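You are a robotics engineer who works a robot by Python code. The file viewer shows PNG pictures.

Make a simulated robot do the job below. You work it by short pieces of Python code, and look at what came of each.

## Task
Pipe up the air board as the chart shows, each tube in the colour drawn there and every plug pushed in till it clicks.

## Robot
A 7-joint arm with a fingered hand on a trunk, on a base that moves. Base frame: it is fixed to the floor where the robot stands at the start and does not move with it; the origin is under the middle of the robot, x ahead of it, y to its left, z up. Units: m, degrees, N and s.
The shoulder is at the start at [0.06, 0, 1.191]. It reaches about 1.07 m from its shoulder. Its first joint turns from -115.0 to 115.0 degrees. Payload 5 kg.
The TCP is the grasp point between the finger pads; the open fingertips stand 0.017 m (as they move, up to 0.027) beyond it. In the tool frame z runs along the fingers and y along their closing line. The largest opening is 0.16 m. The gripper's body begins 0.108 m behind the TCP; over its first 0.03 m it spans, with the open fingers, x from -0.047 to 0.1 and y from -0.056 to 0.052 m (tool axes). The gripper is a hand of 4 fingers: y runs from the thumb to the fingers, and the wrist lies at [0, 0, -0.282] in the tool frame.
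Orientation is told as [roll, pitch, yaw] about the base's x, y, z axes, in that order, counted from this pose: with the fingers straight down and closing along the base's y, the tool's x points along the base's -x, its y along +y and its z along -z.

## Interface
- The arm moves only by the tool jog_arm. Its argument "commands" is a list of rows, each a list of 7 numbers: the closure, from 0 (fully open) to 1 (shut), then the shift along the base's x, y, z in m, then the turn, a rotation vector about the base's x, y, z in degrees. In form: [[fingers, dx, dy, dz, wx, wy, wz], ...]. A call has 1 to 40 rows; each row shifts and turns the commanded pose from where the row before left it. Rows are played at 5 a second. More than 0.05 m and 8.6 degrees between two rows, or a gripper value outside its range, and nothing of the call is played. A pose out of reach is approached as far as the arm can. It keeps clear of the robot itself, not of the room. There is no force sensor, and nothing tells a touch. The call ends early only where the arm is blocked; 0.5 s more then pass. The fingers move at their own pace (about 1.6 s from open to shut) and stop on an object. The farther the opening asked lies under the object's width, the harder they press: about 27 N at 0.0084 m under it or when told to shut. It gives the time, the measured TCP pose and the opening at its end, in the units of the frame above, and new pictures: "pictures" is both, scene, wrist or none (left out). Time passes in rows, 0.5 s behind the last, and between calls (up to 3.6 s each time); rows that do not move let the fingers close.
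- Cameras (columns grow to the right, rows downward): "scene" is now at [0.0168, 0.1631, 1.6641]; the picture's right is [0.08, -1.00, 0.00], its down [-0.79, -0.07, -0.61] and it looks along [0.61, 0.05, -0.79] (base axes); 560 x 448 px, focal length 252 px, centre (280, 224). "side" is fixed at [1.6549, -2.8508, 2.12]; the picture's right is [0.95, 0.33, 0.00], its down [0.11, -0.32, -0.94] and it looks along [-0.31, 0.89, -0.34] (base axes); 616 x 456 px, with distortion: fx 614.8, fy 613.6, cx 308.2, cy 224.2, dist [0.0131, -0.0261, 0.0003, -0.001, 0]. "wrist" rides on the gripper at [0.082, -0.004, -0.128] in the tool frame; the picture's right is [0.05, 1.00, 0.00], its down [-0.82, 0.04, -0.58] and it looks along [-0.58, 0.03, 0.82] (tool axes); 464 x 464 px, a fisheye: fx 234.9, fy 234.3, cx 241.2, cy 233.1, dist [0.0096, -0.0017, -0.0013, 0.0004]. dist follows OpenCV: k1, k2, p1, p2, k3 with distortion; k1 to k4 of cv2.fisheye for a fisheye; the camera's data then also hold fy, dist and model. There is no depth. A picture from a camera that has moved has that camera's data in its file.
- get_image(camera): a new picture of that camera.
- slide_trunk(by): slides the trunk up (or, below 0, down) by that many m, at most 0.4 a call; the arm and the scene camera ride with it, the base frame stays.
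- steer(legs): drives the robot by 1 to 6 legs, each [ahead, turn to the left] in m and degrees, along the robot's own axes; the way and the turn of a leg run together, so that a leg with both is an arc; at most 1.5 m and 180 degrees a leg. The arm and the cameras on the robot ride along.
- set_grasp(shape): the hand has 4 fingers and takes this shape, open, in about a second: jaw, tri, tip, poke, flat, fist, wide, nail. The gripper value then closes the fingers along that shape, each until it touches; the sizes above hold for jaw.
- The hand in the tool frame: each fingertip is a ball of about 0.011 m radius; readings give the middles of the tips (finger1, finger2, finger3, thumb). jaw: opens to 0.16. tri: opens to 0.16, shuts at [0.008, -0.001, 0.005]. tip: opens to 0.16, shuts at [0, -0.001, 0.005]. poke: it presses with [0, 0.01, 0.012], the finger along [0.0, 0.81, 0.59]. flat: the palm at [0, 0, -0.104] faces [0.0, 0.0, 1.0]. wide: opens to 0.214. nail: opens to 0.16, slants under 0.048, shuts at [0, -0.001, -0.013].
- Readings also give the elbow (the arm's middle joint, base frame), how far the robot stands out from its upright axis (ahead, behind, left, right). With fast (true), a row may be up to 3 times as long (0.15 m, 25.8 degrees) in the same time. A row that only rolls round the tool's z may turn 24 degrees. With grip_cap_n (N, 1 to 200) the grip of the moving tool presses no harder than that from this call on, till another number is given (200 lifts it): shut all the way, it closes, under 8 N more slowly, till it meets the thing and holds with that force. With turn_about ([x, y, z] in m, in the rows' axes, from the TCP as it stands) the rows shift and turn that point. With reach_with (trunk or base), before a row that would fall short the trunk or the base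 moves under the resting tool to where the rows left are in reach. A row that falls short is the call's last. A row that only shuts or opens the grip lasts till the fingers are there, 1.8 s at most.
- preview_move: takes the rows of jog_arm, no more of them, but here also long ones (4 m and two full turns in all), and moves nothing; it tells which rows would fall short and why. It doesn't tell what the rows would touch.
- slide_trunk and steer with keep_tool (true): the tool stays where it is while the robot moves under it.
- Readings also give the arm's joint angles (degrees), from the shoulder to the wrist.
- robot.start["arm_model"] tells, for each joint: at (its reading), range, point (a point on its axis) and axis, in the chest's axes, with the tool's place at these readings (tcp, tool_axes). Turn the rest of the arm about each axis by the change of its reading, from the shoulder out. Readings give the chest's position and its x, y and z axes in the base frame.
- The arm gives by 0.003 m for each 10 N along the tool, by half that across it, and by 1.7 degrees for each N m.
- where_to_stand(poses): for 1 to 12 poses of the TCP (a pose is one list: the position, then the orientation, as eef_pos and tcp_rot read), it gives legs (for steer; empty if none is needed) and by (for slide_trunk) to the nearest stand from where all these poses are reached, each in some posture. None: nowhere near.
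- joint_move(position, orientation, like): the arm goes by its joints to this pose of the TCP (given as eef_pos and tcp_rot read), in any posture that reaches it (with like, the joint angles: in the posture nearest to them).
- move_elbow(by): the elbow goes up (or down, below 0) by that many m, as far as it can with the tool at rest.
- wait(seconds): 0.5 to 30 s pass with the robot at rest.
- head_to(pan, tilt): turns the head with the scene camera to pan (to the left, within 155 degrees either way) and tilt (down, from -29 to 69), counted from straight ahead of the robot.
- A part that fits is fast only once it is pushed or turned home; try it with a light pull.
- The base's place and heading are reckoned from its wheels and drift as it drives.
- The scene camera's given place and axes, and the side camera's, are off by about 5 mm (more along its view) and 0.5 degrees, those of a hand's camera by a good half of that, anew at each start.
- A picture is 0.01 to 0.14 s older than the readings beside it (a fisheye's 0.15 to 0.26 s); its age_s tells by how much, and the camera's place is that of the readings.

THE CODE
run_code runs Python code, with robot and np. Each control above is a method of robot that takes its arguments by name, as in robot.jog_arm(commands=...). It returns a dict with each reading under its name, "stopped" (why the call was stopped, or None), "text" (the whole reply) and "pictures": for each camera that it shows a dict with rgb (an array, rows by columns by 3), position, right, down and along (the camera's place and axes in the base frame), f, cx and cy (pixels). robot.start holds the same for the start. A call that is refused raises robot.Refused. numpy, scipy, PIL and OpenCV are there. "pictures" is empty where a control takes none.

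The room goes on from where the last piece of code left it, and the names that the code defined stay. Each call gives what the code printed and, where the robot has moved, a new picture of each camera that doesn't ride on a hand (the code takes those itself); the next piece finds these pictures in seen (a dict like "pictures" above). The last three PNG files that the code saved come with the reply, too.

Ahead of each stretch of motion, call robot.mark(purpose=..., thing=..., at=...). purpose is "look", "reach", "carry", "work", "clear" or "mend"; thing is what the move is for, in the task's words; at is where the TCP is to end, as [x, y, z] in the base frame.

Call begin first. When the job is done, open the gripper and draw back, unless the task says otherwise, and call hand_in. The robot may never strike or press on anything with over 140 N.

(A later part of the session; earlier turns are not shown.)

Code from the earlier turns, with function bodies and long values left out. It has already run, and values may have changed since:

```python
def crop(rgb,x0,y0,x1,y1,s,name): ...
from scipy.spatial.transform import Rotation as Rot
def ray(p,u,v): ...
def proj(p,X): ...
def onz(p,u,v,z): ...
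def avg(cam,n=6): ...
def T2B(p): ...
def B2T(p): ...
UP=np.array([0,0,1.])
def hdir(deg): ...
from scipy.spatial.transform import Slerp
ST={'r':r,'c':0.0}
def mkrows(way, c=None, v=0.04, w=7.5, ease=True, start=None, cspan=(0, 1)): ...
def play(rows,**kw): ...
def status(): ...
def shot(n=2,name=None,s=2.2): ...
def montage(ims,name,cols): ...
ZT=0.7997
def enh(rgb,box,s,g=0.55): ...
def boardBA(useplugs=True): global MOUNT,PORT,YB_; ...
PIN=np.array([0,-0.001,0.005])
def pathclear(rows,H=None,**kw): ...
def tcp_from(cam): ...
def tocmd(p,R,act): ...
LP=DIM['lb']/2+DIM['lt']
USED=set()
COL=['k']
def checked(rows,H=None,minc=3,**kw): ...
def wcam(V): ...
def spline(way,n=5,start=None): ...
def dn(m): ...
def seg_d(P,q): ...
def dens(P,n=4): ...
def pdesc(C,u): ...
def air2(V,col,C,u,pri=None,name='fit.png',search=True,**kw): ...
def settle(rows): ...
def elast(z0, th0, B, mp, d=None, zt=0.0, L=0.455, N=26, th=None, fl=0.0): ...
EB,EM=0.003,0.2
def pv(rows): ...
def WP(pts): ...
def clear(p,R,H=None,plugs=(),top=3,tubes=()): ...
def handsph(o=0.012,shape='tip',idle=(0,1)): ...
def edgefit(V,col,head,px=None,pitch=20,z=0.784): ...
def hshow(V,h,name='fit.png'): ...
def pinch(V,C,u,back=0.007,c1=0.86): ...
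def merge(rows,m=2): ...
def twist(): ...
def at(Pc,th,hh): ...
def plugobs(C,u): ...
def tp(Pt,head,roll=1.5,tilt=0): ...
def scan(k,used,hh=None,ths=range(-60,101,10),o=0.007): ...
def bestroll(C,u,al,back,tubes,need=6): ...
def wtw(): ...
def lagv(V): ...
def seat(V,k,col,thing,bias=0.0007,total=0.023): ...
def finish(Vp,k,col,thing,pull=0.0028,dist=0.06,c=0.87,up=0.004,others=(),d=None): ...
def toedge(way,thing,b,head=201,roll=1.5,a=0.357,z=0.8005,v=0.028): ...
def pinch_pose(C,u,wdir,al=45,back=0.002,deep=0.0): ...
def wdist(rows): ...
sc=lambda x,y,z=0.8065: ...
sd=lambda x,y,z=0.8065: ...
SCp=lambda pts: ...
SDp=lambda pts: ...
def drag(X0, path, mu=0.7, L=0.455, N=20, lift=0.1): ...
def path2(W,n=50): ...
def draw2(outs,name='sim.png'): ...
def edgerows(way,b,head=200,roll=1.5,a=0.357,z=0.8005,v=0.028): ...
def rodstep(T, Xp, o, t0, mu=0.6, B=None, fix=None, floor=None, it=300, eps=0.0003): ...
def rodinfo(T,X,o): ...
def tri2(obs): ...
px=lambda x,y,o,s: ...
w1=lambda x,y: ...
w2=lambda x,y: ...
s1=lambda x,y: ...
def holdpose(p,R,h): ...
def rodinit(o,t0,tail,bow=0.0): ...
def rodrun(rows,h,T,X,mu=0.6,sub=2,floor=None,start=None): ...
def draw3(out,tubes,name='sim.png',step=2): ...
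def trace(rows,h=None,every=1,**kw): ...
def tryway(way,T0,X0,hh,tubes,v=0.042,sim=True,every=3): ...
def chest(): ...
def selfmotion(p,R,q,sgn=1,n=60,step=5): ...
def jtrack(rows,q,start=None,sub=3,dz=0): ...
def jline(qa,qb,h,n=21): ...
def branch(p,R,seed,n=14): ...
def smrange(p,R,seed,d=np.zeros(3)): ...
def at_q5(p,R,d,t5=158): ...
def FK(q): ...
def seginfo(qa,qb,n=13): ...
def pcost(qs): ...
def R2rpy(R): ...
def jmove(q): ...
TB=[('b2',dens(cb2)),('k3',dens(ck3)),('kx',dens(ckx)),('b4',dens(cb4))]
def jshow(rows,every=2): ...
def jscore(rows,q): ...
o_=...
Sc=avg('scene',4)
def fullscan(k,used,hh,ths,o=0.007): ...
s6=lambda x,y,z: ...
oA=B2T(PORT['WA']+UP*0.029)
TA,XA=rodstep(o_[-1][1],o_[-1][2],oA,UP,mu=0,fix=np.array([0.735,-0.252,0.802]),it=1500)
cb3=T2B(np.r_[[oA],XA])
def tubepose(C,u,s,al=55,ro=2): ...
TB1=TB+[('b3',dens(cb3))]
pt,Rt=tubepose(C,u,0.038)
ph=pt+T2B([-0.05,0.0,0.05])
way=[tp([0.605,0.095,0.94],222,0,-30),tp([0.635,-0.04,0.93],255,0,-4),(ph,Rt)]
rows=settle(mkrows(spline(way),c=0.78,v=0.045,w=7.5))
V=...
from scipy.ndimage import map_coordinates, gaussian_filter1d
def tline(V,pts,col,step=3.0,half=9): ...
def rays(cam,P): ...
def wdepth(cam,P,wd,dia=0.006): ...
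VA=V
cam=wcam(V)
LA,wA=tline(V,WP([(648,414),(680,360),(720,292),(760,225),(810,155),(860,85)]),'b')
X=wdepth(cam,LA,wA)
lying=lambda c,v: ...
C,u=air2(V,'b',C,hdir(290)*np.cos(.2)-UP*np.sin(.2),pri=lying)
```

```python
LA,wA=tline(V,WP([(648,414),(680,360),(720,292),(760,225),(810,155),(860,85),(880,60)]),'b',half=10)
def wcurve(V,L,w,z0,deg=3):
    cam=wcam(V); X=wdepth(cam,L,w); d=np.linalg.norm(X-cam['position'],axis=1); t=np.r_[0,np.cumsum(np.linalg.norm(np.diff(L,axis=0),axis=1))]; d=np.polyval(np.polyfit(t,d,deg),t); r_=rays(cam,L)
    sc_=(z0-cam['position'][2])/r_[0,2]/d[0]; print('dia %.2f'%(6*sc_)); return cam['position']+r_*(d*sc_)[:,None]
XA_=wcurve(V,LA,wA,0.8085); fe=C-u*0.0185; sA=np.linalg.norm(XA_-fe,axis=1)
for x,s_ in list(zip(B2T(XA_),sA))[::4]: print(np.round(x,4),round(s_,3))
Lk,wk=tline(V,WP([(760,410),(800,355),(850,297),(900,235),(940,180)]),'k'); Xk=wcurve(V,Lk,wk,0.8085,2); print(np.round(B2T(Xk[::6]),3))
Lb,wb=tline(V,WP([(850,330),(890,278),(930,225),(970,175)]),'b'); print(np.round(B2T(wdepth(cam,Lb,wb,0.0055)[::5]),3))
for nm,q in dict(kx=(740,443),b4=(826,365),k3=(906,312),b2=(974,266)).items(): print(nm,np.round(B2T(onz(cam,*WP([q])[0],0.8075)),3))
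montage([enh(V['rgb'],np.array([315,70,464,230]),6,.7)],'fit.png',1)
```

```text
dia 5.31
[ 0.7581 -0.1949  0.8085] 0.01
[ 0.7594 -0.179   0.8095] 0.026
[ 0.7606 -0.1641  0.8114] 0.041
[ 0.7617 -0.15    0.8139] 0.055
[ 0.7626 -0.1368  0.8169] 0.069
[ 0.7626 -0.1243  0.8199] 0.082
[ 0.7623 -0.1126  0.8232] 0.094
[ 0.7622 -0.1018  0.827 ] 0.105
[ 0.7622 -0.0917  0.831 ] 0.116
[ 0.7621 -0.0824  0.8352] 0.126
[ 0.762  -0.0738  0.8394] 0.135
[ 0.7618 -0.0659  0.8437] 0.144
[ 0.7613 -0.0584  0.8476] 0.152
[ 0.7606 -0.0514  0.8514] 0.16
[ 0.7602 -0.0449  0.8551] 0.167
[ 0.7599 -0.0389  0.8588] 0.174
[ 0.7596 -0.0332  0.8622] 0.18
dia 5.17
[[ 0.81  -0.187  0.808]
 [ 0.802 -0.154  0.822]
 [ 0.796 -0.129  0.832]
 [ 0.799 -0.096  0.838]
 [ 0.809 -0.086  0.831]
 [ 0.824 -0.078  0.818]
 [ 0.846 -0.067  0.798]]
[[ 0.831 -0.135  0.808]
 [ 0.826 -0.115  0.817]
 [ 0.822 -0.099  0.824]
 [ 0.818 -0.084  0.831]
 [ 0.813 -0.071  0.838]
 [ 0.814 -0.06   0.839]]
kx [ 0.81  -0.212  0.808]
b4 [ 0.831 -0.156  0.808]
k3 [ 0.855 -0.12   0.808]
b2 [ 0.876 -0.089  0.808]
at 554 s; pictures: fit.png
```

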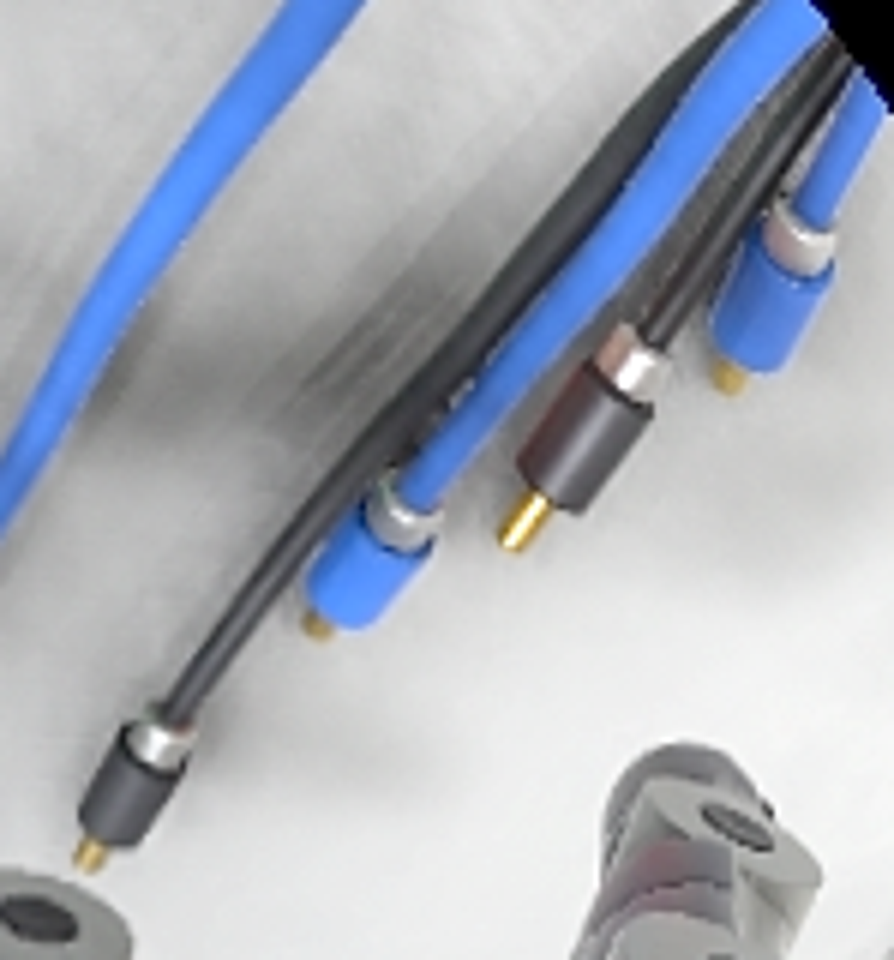

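```python
def along(X,s,s0):
    # point and tangent (toward the plug) at arc position s0
    w=np.exp(-((s-s0)/0.02)**2); cf=[np.polyfit(s-s0,X[:,j],2,w=w) for j in range(3)]; P=np.array([c[2] for c in cf]); t=-np.array([c[1] for c in cf]); return P,t/np.linalg.norm(t)
Pq,uq=along(XA_,sA,0.09); print(pdesc(Pq,uq))
def tpose(P,t,al=52,ro=6): return pinch_pose(P,t,Rot.from_rotvec(t*np.radians(ro)).apply(UP),al,0.0)
pt,Rt=tpose(Pq,uq)
pk=lambda P,hd,pi:plugobs(T2B(P),hdir(hd)*np.cos(np.radians(pi))-UP*np.sin(np.radians(pi)))
ends=[('kx',np.r_[pk([0.81,-0.212,0.808],300,8),T2B(dens(np.array([[0.806,-0.17,0.813],[0.80,-0.13,0.823],[0.79,-0.07,0.845]]),8))]),('b4',np.r_[pk([0.828,-0.154,0.811],305,20),T2B(dens(np.array([[0.826,-0.115,0.82],[0.813,-0.07,0.84]]),8))]),('k3',pk([0.855,-0.12,0.807],288,0)),('b2',pk([0.872,-0.087,0.811],305,20))]
print(clear(pt,Rt,handsph(0.03,idle=(0,)),tubes=ends,top=4)); print(clear(pt,Rt,handsph(0.004),tubes=ends,top=4))
pc,Rc_=tocmd(pt+UP*0.016,Rt,tcp_from(cam)); p0=ST['cmd'][0]
rows=settle(mkrows(spline([((p0+pc)/2+T2B([0.008,0,0.012]),Slerp([0,1],Rot.from_matrix([ST['cmd'][1],Rc_]))(0.55).as_matrix()),(pc,Rc_)]),v=0.022,w=5))
print(pathclear(rows,H=handsph(0.033,idle=(0,)),tubes=[('b3',dens(XA_))]+ends))
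if checked(rows,H=handsph(0.033,idle=(0,)),tubes=ends):
    play(rows); status(); V=shot(4,'w.png')
```

```text
T [ 0.7624 -0.1161  0.8222] head 293.8 pitch 16.7
[(-9.4, 'kx', 'f20'), (2.6, 'table', 'thn'), (4.2, 'b4', 'f2k1'), (14.3, 'b2', 'f10')]
[(-5.9, 'kx', 'f2k1'), (-3.5, 'b2', 'f10'), (-0.2, 'k3', 'f10'), (3.9, 'table', 'thn')]
((-0.0, 'kx', 'f20'), 4)
rows 6 clear ((-0.0, 'kx', 'f20'), 4) every row is in reach
at 554 s; pictures: scene, side
```

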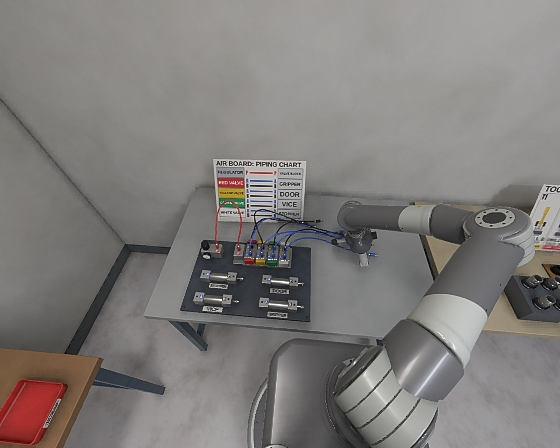

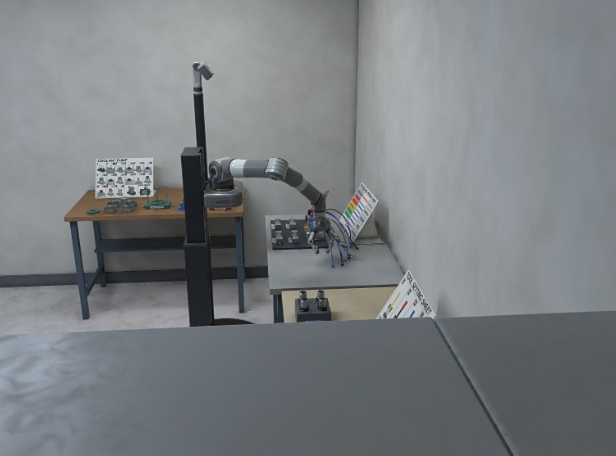

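```python
pc,Rc_=tocmd(pt+UP*0.016-Rt[:,1]*0.002,Rt,tcp_from(cam)); p0=ST['cmd'][0]
rows=settle(mkrows(spline([((p0+pc)/2+T2B([0.008,0,0.012]),Slerp([0,1],Rot.from_matrix([ST['cmd'][1],Rc_]))(0.55).as_matrix()),(pc,Rc_)]),c=0.86,v=0.022,w=5))
if checked(rows,H=handsph(0.023,idle=(0,)),tubes=ends+[('b3',dens(XA_))],minc=0):
    play(rows); status(); V=shot(4,'w.png')
```

```text
rows 6 clear ((4.1, 'kx', 'f20'), 4) every row is in reach
t 555.7 tcp [0.7432 0.1905 0.8427] T [ 0.7586 -0.115   0.8427] rot [5.9, -21.2, -70.0] open 0.0203 | meas-cmd mm [-1.   0.1  0.6] deg [-0.05  0.13  0.02] q [38.9, 83.3, 54.8, 92.6, 101.0, -82.1, -96.1]
at 556 s; pictures: scene, side, w.png
```

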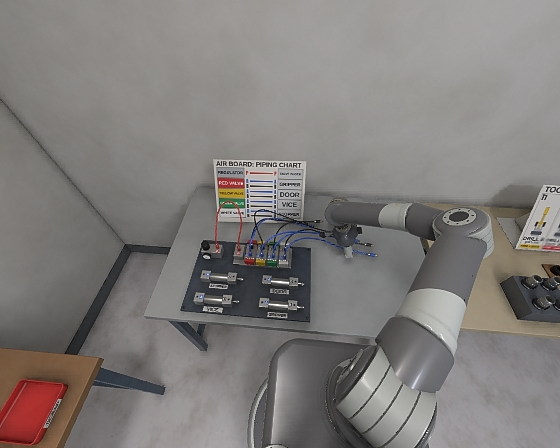

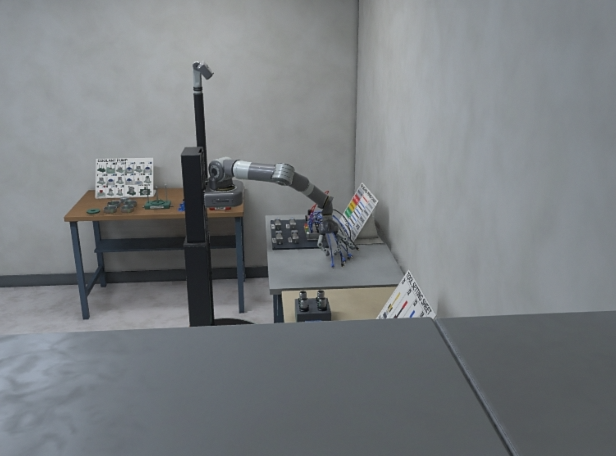

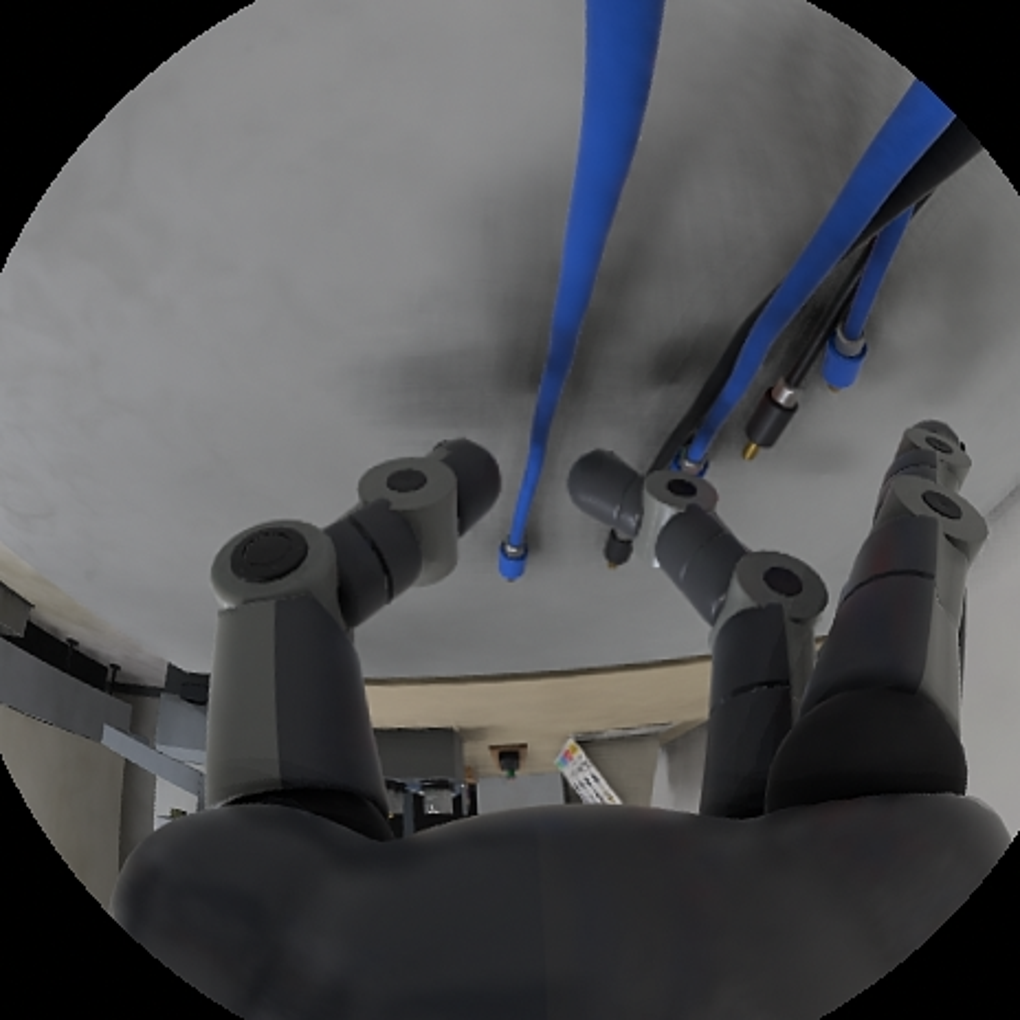

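```python
VB=V; camB=wcam(VB); camA=wcam(VA)
LB,wB=tline(V,WP([(516,535),(527,490),(540,440),(555,375),(572,300),(590,220)]),'b',half=13)
def ctri(camA,LA,camB,LB,dA=np.zeros(3)):
    out=[]
    for r_ in rays(camA,LA):
        ts=np.linspace(0.08,0.36,281); P=camA['position']+dA+ts[:,None]*r_; uv=proj(camB,P); dd=seg_d(LB,uv); i=np.argmin(dd)
        t2=np.linspace(ts[max(i-1,0)],ts[min(i+1,280)],21); P=camA['position']+dA+t2[:,None]*r_; dd=seg_d(LB,proj(camB,P)); i=np.argmin(dd); out.append(np.r_[P[i],dd[i]])
    return np.array(out)
Y=ctri(camA,LA,camB,LB)
for y,x,s_ in list(zip(Y,XA_,sA))[::4]: print(np.round(B2T(y[:3]),4),round(y[3],2),np.round(B2T(x),4),round(s_,3))
XB=wdepth(camB,LB,wB,0.0055); print(np.round(B2T(XB[::4]),4),np.round(wB[::4],1))
X,e=tri2([(camA,np.array(WP([(637,436)])[0])),(camB,np.array(WP([(514,550)])[0]))]); print('ferrule',B2T(X),e)
```

```text
[ 0.757  -0.1921  0.8111] 0.95 [ 0.7581 -0.1949  0.8085] 0.01
[ 0.7572 -0.1741  0.8146] 0.0 [ 0.7594 -0.179   0.8095] 0.026
[ 0.7583 -0.1595  0.8165] 0.0 [ 0.7606 -0.1641  0.8114] 0.041
[ 0.7595 -0.1462  0.8186] 0.0 [ 0.7617 -0.15    0.8139] 0.055
[ 0.7608 -0.134   0.8206] 0.01 [ 0.7626 -0.1368  0.8169] 0.069
[ 0.7613 -0.1226  0.8225] 0.0 [ 0.7626 -0.1243  0.8199] 0.082
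[ 0.7615 -0.1116  0.825 ] 0.0 [ 0.7623 -0.1126  0.8232] 0.094
[ 0.7616 -0.1011  0.8282] 0.01 [ 0.7622 -0.1018  0.827 ] 0.105
[ 0.7619 -0.0914  0.8317] 0.0 [ 0.7622 -0.0917  0.831 ] 0.116
[ 0.7621 -0.0824  0.8351] 0.02 [ 0.7621 -0.0824  0.8352] 0.126
[ 0.7619 -0.0738  0.8396] 0.02 [ 0.762  -0.0738  0.8394] 0.135
[ 0.7622 -0.0661  0.843 ] 0.02 [ 0.7618 -0.0659  0.8437] 0.144
[ 0.7621 -0.0587  0.8462] 0.01 [ 0.7613 -0.0584  0.8476] 0.152
[ 0.762  -0.0518  0.8491] 0.02 [ 0.7606 -0.0514  0.8514] 0.16
[ 0.7615 -0.0452  0.8532] 0.01 [ 0.7602 -0.0449  0.8551] 0.167
[ 0.7614 -0.039   0.8566] 0.01 [ 0.7599 -0.0389  0.8588] 0.174
[ 0.7611 -0.0331  0.8599] 0.02 [ 0.7596 -0.0332  0.8622] 0.18
[[ 0.7574 -0.2136  0.7974]
 [ 0.7594 -0.1836  0.8021]
 [ 0.7613 -0.1565  0.8082]
 [ 0.7632 -0.1409  0.808 ]
 [ 0.7623 -0.1116  0.8215]
 [ 0.7631 -0.0971  0.8248]
 [ 0.7632 -0.0808  0.8318]
 [ 0.763  -0.065   0.841 ]
 [ 0.7623 -0.0527  0.8479]
 [ 0.7619 -0.0432  0.853 ]
 [ 0.7617 -0.0358  0.8562]
 [ 0.7611 -0.0283  0.8612]
 [ 0.7606 -0.022   0.8653]] [ 5.   5.6  6.3  6.7  8.   8.7  9.8 11.3 12.8 14.2 15.4 17.1 18.8]
ferrule [ 0.7559 -0.2092  0.8088] [[-0.3, -0.4], [0.3, 0.4]]
at 556 s; pictures: none, as the robot has not moved
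```

```python
Pq=T2B([0.7618,-0.116,0.8236]); uq=hdir(292.5)*np.cos(np.radians(15))-UP*np.sin(np.radians(15))
p,R=tcp_from(camB); d=Pq-(p+R@PIN); print(B2T(d)*1e3,clear(p+d,R,handsph(0.022,idle=(0,)),tubes=ends,top=3))
play([[0.86]+list(map(float,d*f))+[0,0,0] for f in (.55,.45)]+[[0.86,0,0,0,0,0,0],[1,0,0,0,0,0,0]],grip_cap_n=8); status()
V=shot(2,'w.png'); t=V['tips']; print(np.round(t,4),'pad distance %.1f'%(np.linalg.norm(t[1]-t[3])*1e3))
```

```text
[  1.8809   1.2567 -13.641 ] [(-6.5, 'kx', 'f20'), (4.6, 'table', 'thn'), (7.7, 'b4', 'f2k1')]
t 557.7 tcp [0.7446 0.1922 0.8285] T [ 0.7605 -0.114   0.8285] rot [6.0, -21.2, -70.0] open 0.0005 | meas-cmd mm [-0.9 -0.1  0.1] deg [-0.02  0.05  0.06] q [38.1, 84.7, 54.1, 91.1, 100.0, -81.3, -96.3]
[[ 0.0303  0.1188 -0.0096]
 [ 0.0005  0.0108  0.0077]
 [-0.0299  0.1235 -0.0137]
 [ 0.0003 -0.0146  0.006 ]] pad distance 25.5
at 558 s; pictures: scene, side, w.png
```

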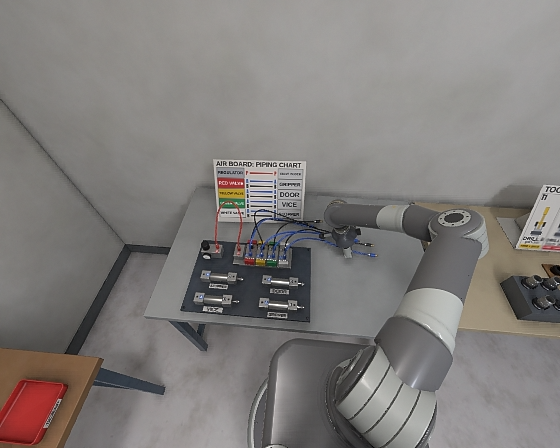

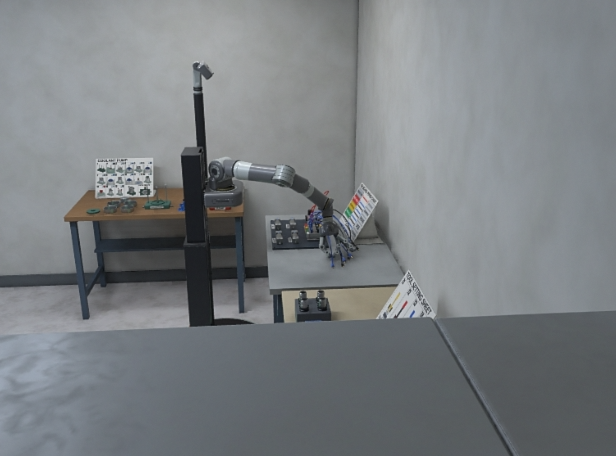

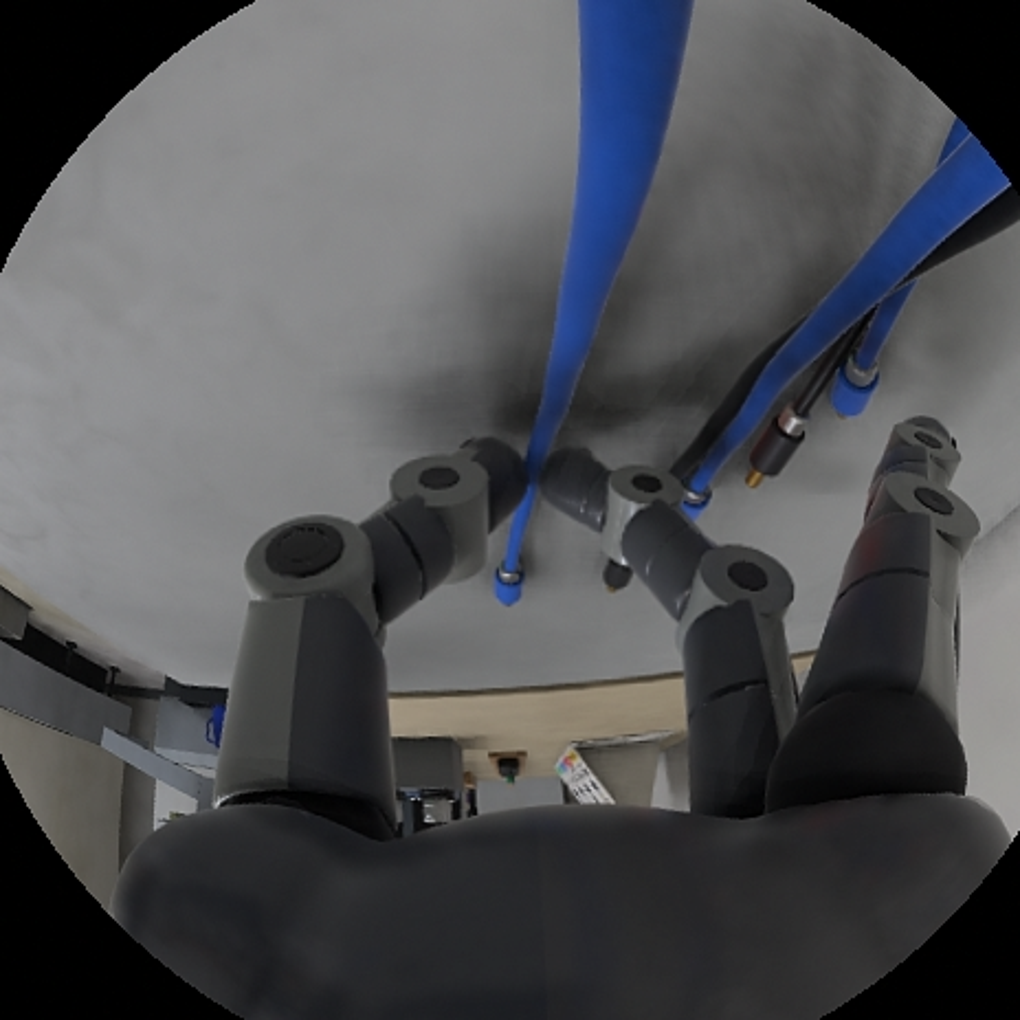

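```python
def standshape(k,d,az,zs=ZT):
    o=B2T(PORT[k]+UP*0.029); th=None
    for dd in np.linspace(0.40,d,4): e=elast(o[2]-zs,np.pi/2,EB,EM,d=dd,th=th); th=e['th']
    dr=np.array([np.cos(np.radians(az)),np.sin(np.radians(az)),0]); x=np.r_[e['x'],e['xt']]; z=np.r_[e['z'],e['zt']]
    P=o*[1,1,0]+x[:,None]*dr+(z+zs)[:,None]*UP; s=np.r_[np.linspace(0.455,0,len(e['x'])),-0.043]
    return T2B(P),s,e
def at_s(P,s,s0):
    f=lambda t:np.array([np.interp(-t,-s,P[:,j]) for j in range(3)]); t=f(s0-0.01)-f(s0+0.01); return f(s0),t/np.linalg.norm(t)
def outer(t,az): dr=hdir(23+az); w=dr*(-t@UP)+UP*(t@dr); return w/np.linalg.norm(w)
az=-98; Pn,sn,e=standshape('WA',0.30,az); print('pitch %.0f H/N %.2f'%(e['pitch'],e['H']/e['N']))
for s0 in (0.09,0.06,0.03,0,-0.0115): P_,t_=at_s(Pn,sn,s0); print(s0,pdesc(P_,t_))
P_,t_=at_s(Pn,sn,0.0905); w=outer(t_,az); pS,RS=pinch_pose(P_-w*0.008,t_,Rot.from_rotvec(t_*np.radians(2)).apply(w),52,0.0)
p0,R0_=ST['cmd']; sl=Slerp([0,1],Rot.from_matrix([R0_,RS]))
way=[(p0+T2B([-0.012,0.003,0.035]),sl(0.14).as_matrix()),(p0*.45+pS*.55+UP*0.03,sl(0.55).as_matrix()),(pS+UP*0.008,sl(0.95).as_matrix()),(pS,RS)]
rows=settle(mkrows(spline(way),v=0.025,w=5)); print(len(rows),wdist(rows),pathclear(rows,H=handsph(0.003),plugs=USED,tubes=TB[2:]),pv(rows),jscore(rows,np.array(ST['r']['joint angles'])))
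```

```text
pitch 72 H/N 0.42
0.09 T [ 0.6368 -0.0808  0.9268] head 285.0 pitch 60.0
0.06 T [ 0.6349 -0.0941  0.9   ] head 285.0 pitch 66.2
0.03 T [ 0.6334 -0.1051  0.8721] head 285.0 pitch 70.3
0 T [ 0.6321 -0.1144  0.8436] head 285.0 pitch 72.4
-0.0115 T [ 0.6316 -0.1178  0.8327] head 285.0 pitch 72.4
12 (0.477, 8, 0.594) ((-13.3, 'kx', 'cam'), 0) every row is in reach q6 66 err 0.000 q1max 77 q5max 119 elz 1.31-1.36
at 558 s; pictures: scene, side
```

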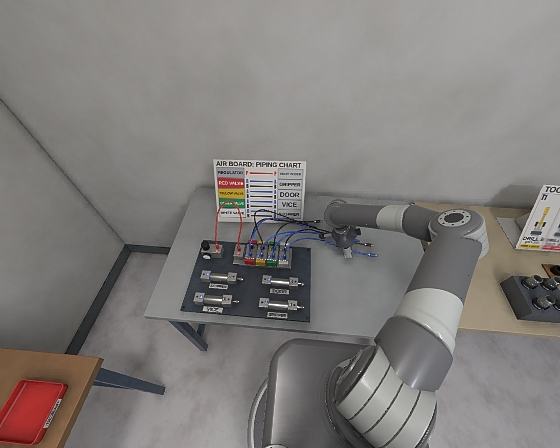

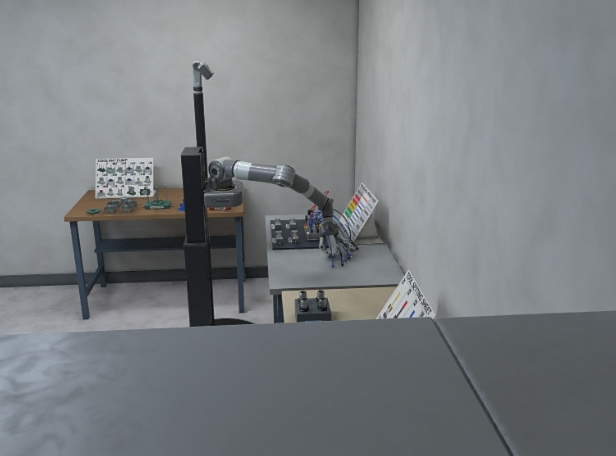

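```python
robot.mark(purpose='carry',thing='blue tube end, stood on its pin for the pressing grip',at=[float(x) for x in pS])
play(rows); status(); V=shot(4,'w.png'); t=V['tips']; print(np.round(t,4),'pad distance %.1f'%(np.linalg.norm(t[1]-t[3])*1e3))
Sd=avg('side',3); Sc=avg('scene',3); crop(Sc['rgb'],230,190,430,350,5,'sc.png'); crop(Sd['rgb'],260,170,400,290,8,'sd.png')
```

```text
t 560.4 tcp [0.6178 0.1811 0.9301] T [ 0.6394 -0.0747  0.9301] rot [1.0, 21.8, -76.4] open 0.0005 | meas-cmd mm [0.6 1.3 2.3] deg [-0.15  0.04 -0.04] q [76.5, 87.4, 72.2, 115.1, 119.0, -66.5, -120.3]
[[ 0.03    0.0938  0.005 ]
 [ 0.0005  0.0095  0.0081]
 [-0.0305  0.0951  0.0043]
 [-0.0003 -0.015   0.0053]] pad distance 24.7
at 561 s; pictures: scene, side, w.png, sc.png, sd.png
```

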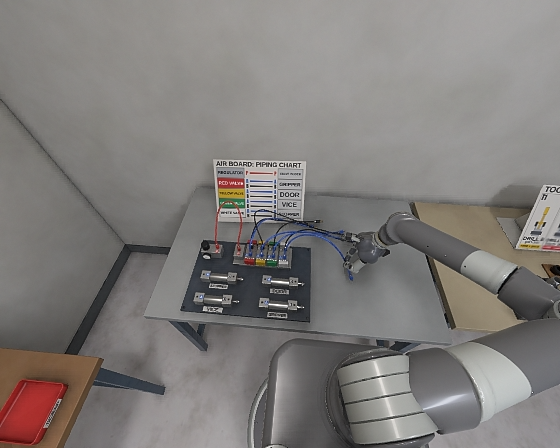

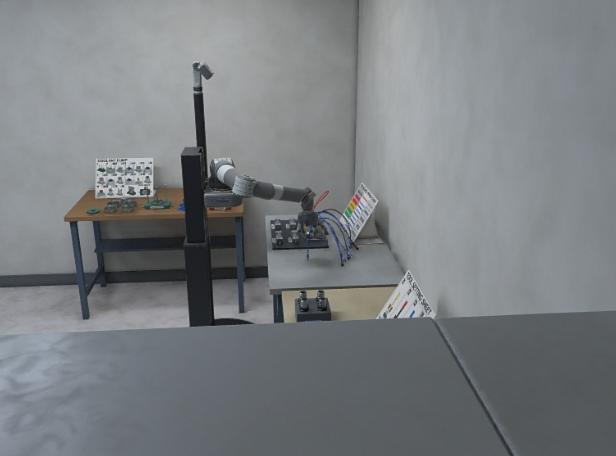

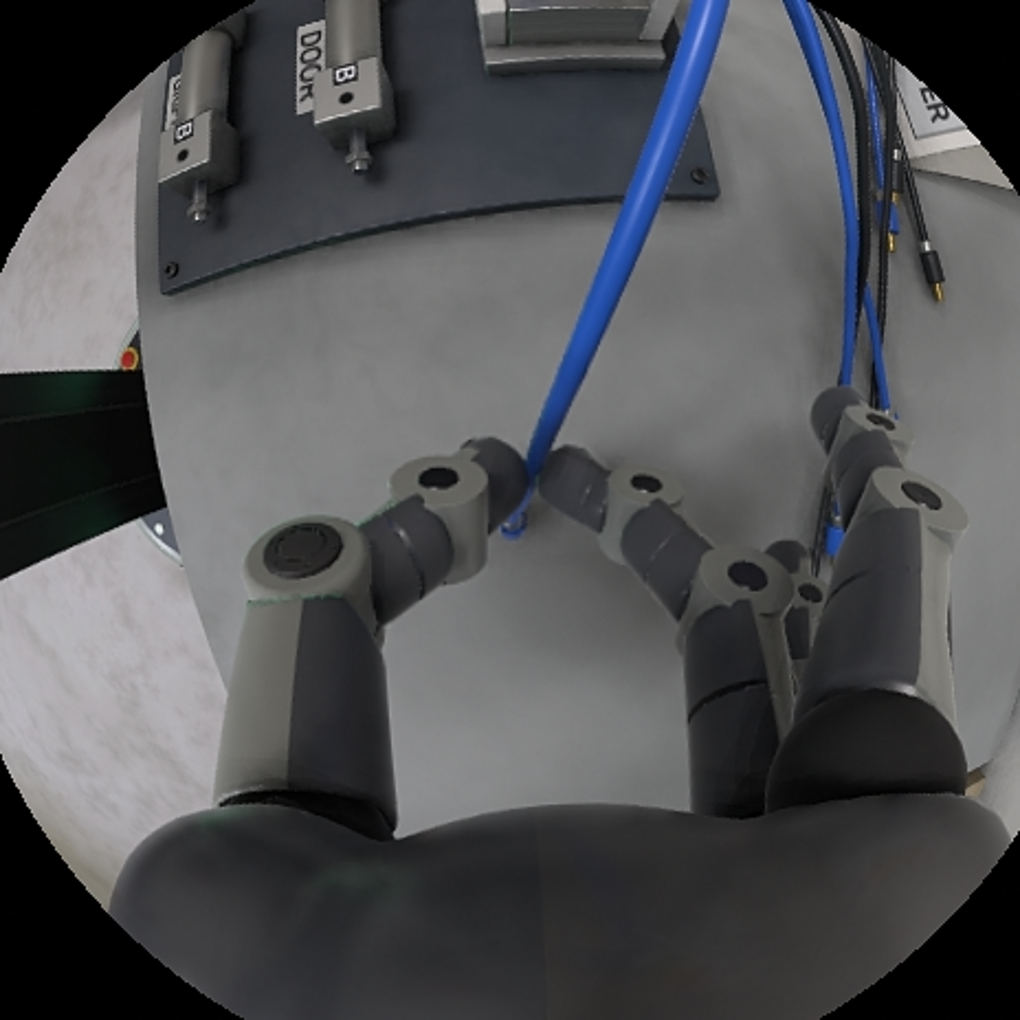

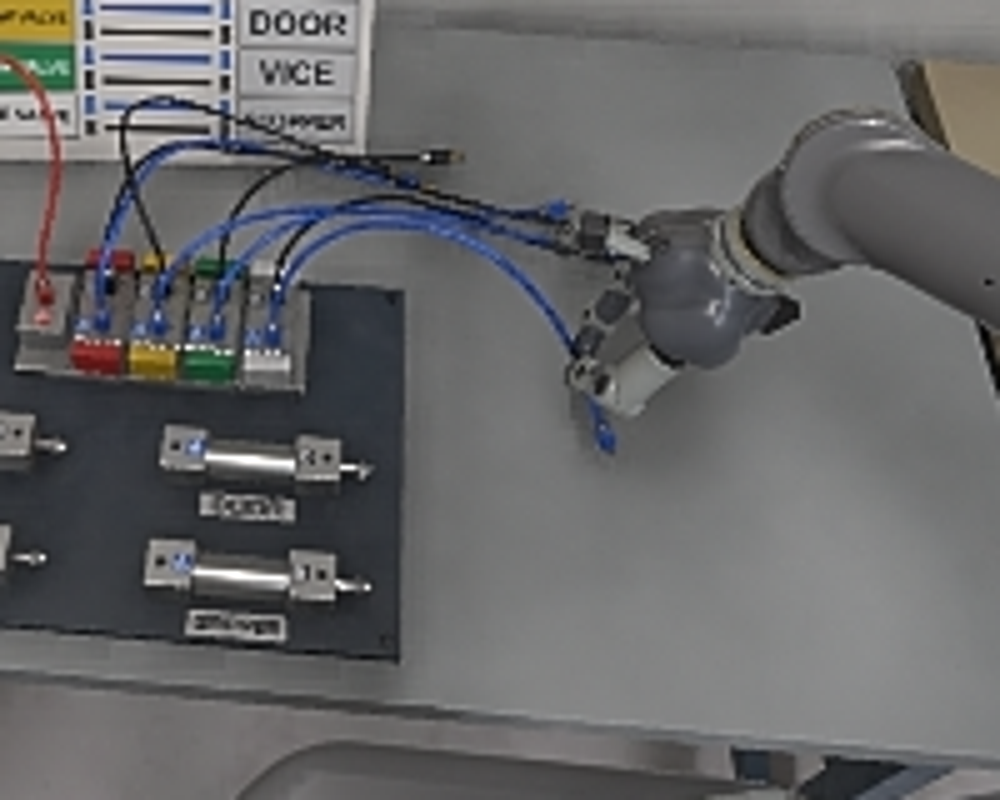

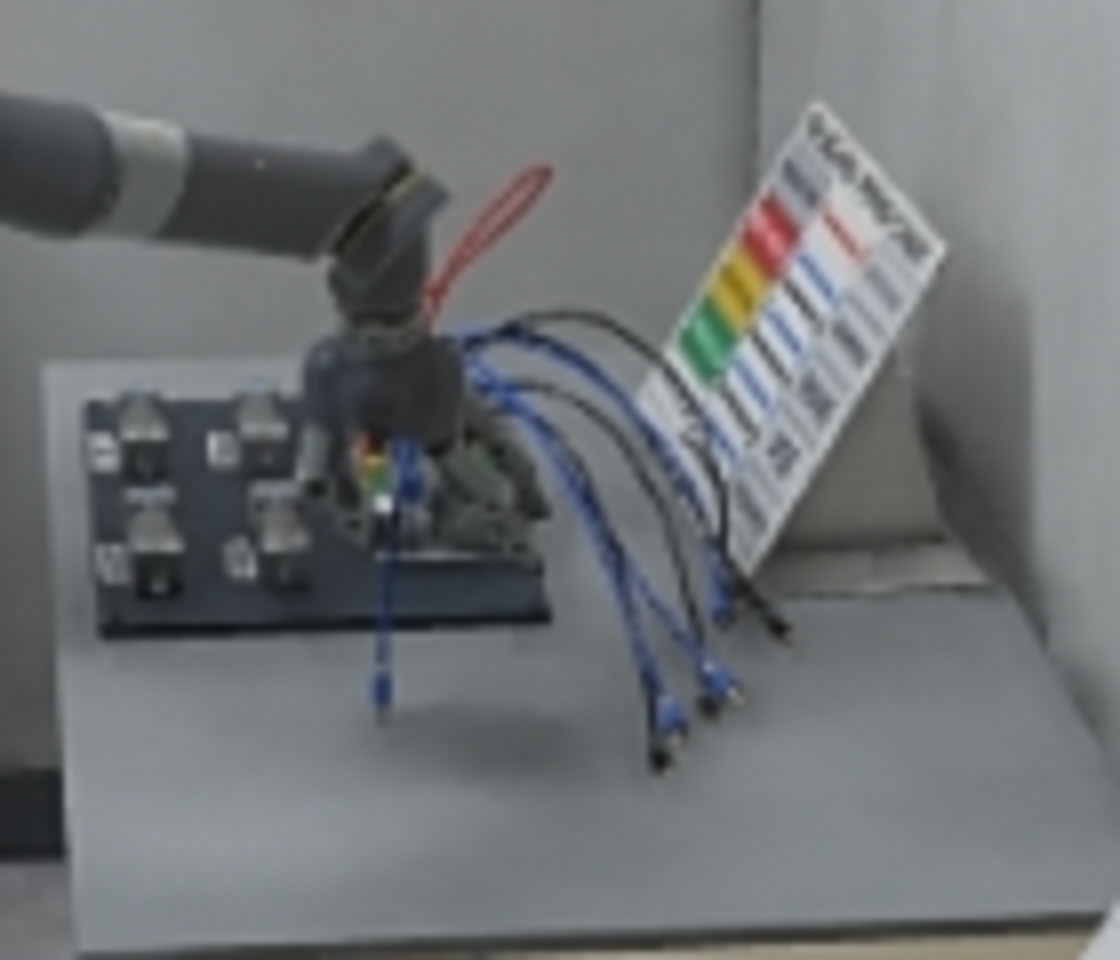

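```python
cam=wcam(V); p,R=tcp_from(cam); Q=p+R@[0,-0.002,0.006]
fe_px=np.array(WP([(514,521)])[0]); r_=rays(cam,[fe_px])[0]
ts=np.linspace(0.2,0.3,201); Pq_=cam['position']+ts[:,None]*r_; i=np.argmin(np.abs(np.linalg.norm(Pq_-Q,axis=1)-0.094)); F_=Pq_[i]; print('pinch',B2T(Q),'ferrule by length',B2T(F_),'dir',pdesc(F_,(F_-Q)/np.linalg.norm(F_-Q)))
X,e=tri2([(Sc,px(604,437,(230,190),5)),(Sd,np.array(SDp([(381,692)])[0]))]); print('scene+side',B2T(X),e)
X,e=tri2([(Sc,px(574,365,(230,190),5)),(Sd,np.array(SDp([(386,528)])[0]))]); print('pinch scene+side',B2T(X),e, 'proj',(proj(Sc,Q)-[230,190])*5,(proj(Sd,Q)-[260.75,167])*8)
print('plug proj',(proj(Sc,F_+(F_-Q)*.16)-[230,190])*5,(proj(Sd,F_+(F_-Q)*.16)-[260.75,167])*8)
L1,w1_=tline(V,WP([(540,455),(575,365),(620,255),(665,135),(700,30)]),'b',half=13); X1=wdepth(cam,L1,w1_,0.0055); print(np.round(B2T(X1[::6]),3)); print(np.round(B2T(Pn[8:22:2]),3))
enh(V['rgb'],np.array([213,205,263,255]),16,.7).save('fit.png')
```

```text
pinch [ 0.6381 -0.073   0.9225] ferrule by length [ 0.6284 -0.1067  0.8355] dir T [ 0.6284 -0.1067  0.8355] head 276.9 pitch 68.1
scene+side [ 0.6251 -0.1047  0.8144] [[-0.1, -0.9], [-0.6, 0.3]]
pinch scene+side [ 0.6315 -0.0594  0.9192] [[-0.1, -1.1], [-0.6, 0.4]] proj [589.5809 349.3836] [388.3436 529.6278]
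plug proj [612.2357 425.432 ] [376.1087 685.3908]
[[ 0.641 -0.066  0.913]
 [ 0.645 -0.053  0.942]
 [ 0.648 -0.044  0.96 ]
 [ 0.651 -0.037  0.969]
 [ 0.654 -0.031  0.977]
 [ 0.656 -0.025  0.985]
 [ 0.659 -0.02   0.99 ]
 [ 0.661 -0.015  0.995]
 [ 0.663 -0.009  0.999]
 [ 0.665 -0.004  1.002]
 [ 0.667  0.001  1.007]
 [ 0.67   0.007  1.01 ]]
[[ 0.663  0.106  1.002]
 [ 0.658  0.073  1.014]
 [ 0.654  0.039  1.015]
 [ 0.649  0.005  1.006]
 [ 0.645 -0.025  0.99 ]
 [ 0.641 -0.052  0.967]
 [ 0.638 -0.073  0.94 ]]
at 561 s; pictures: fit.png
```

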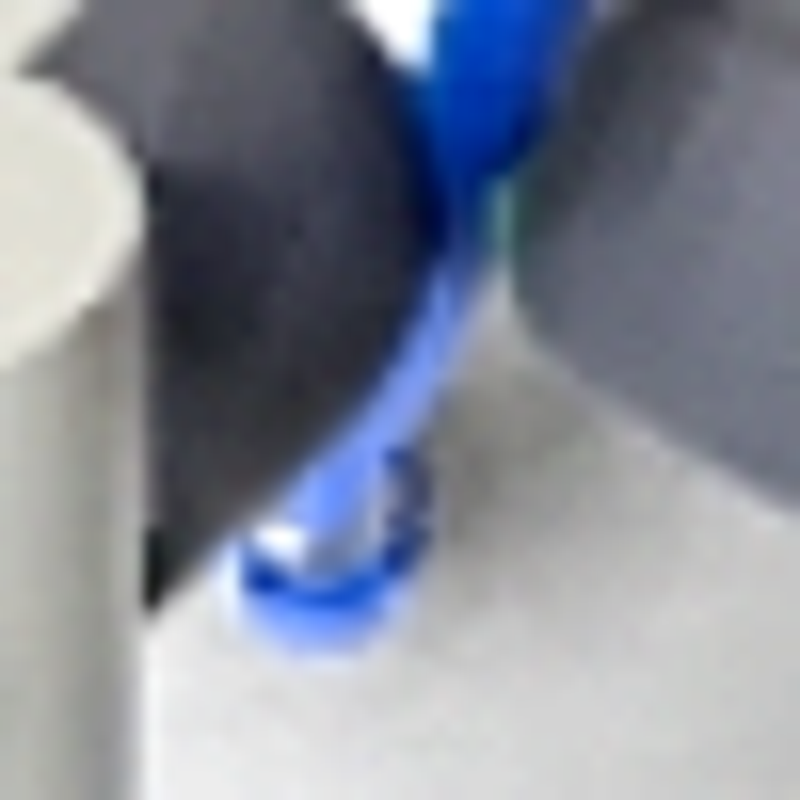

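```python
robot.mark(purpose='reach',thing='plug of the white valve A blue tube',at=[float(x) for x in F_])
play([[0.93]+list(map(float,-w*0.002))+[0,0,0],[0.88]+list(map(float,-w*0.002))+[0,0,0],[0.88,0,0,0,0,0,0]]); status(); V=shot(4,'w.png'); print(np.round(V['tips'],4))
Sd=avg('side',3); Sc=avg('scene',3); crop(Sc['rgb'],230,190,430,350,5,'sc.png'); crop(Sd['rgb'],260,170,400,290,8,'sd.png')
```

```text
t 561.5 tcp [0.6184 0.1837 0.9262] T [ 0.641  -0.0725  0.9262] rot [1.0, 21.8, -76.5] open 0.0207 | meas-cmd mm [2.1 0.6 0.4] deg [-0.15  0.04 -0.14] q [76.1, 87.5, 72.0, 115.0, 118.6, -66.2, -120.0]
[[ 0.03    0.1241 -0.0148]
 [ 0.0002  0.0209  0.0055]
 [-0.0304  0.1241 -0.015 ]
 [ 0.0001 -0.0219  0.0038]]
at 565 s; pictures: scene, side, w.png, sc.png, sd.png
```

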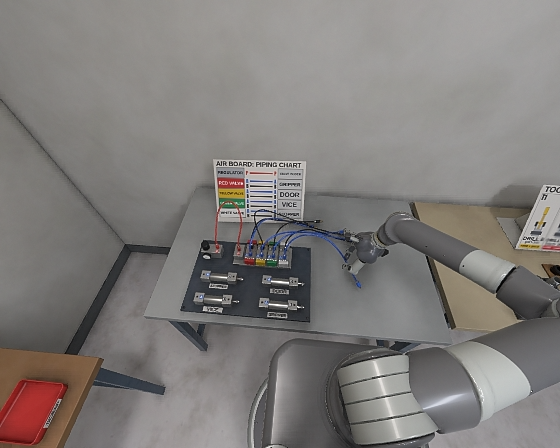

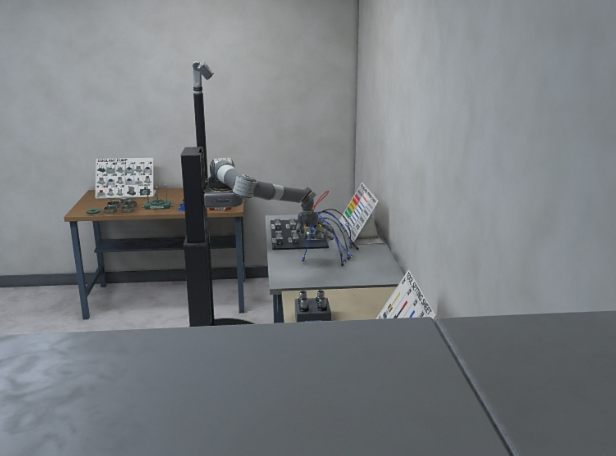

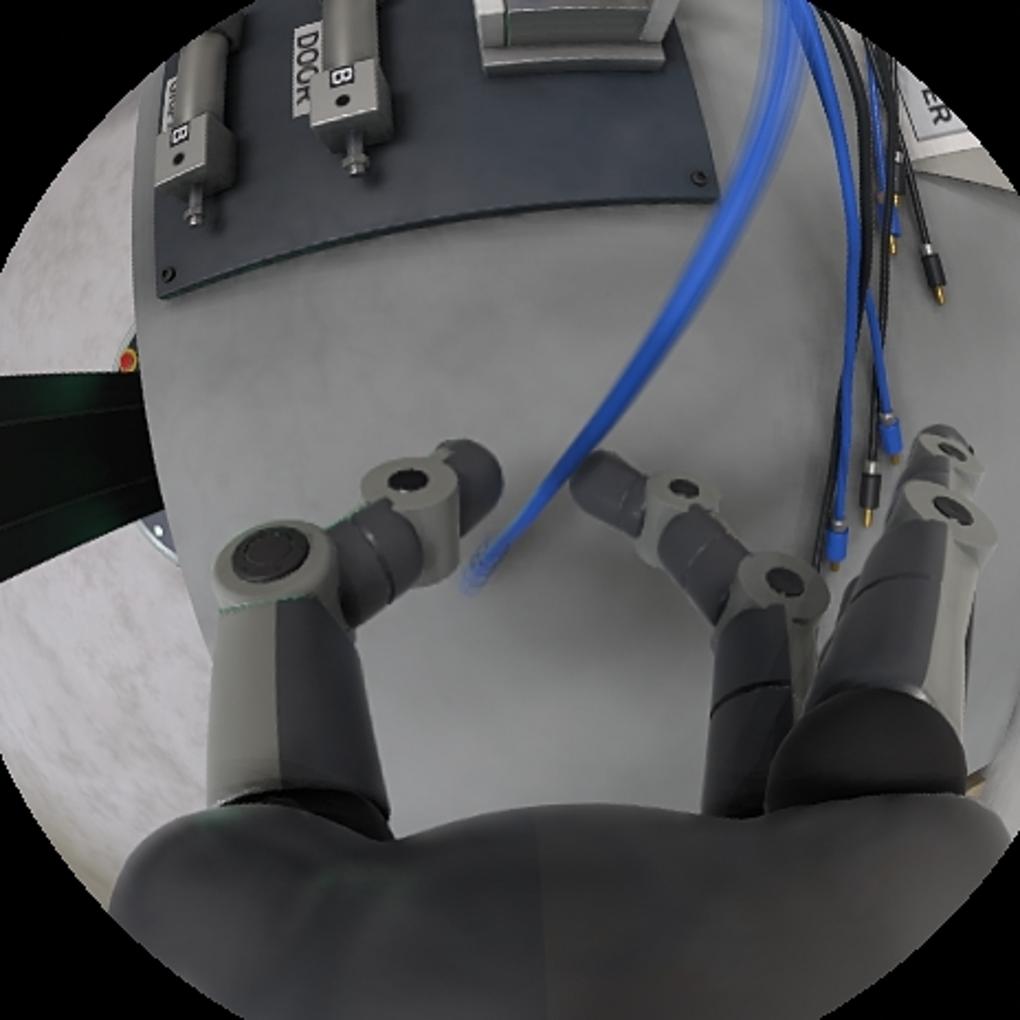

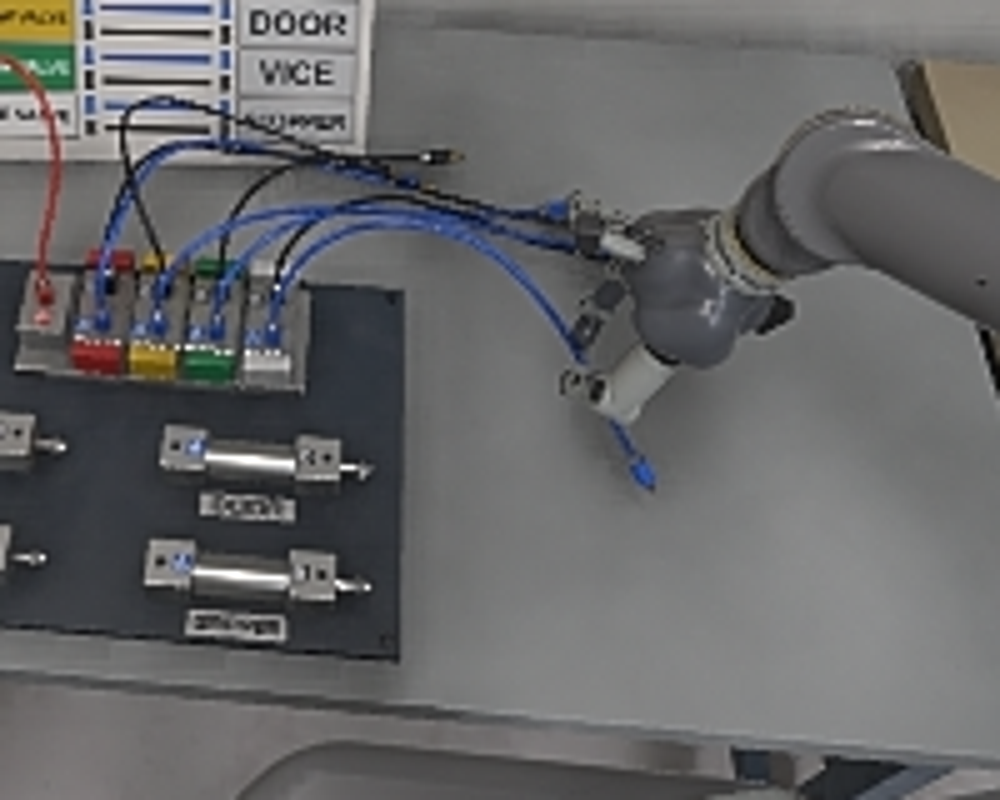

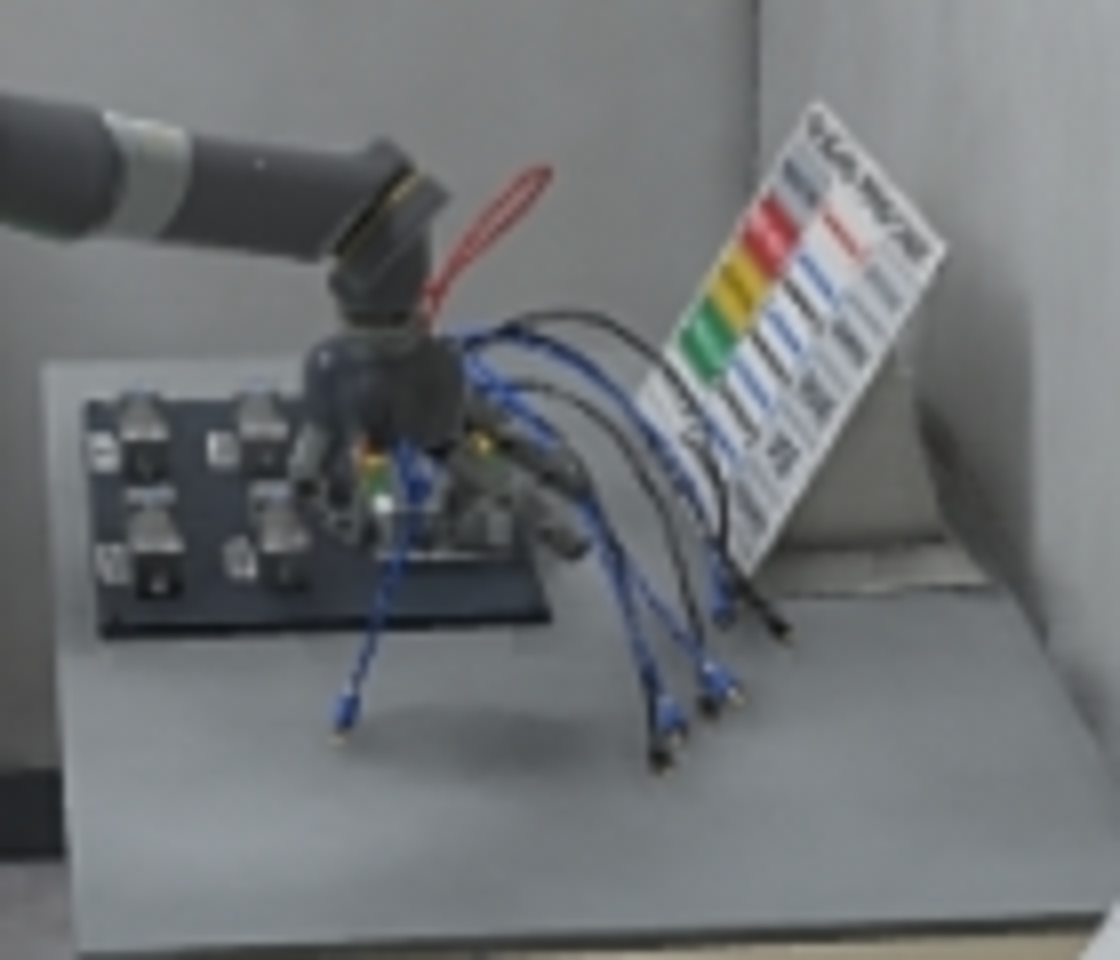

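```python
import inspect
V=shot(4,'w.png'); sc=avg('scene',4); sd=avg('side',4)
crop(sc['rgb'],230,190,430,350,5,'sc.png'); crop(sd['rgb'],260,170,380,280,8,'sd.png')
print(V['tips'],B2T(V['tips'][1]),B2T(V['tips'][3]))
```

```text
[[ 0.03    0.1241 -0.0148]
 [ 0.0002  0.0209  0.0055]
 [-0.0304  0.1241 -0.015 ]
 [ 0.0001 -0.0219  0.0038]] [0.0084 0.0192 0.0055] [-0.0085 -0.0202  0.0038]
at 573 s; pictures: w.png, sc.png, sd.png
```

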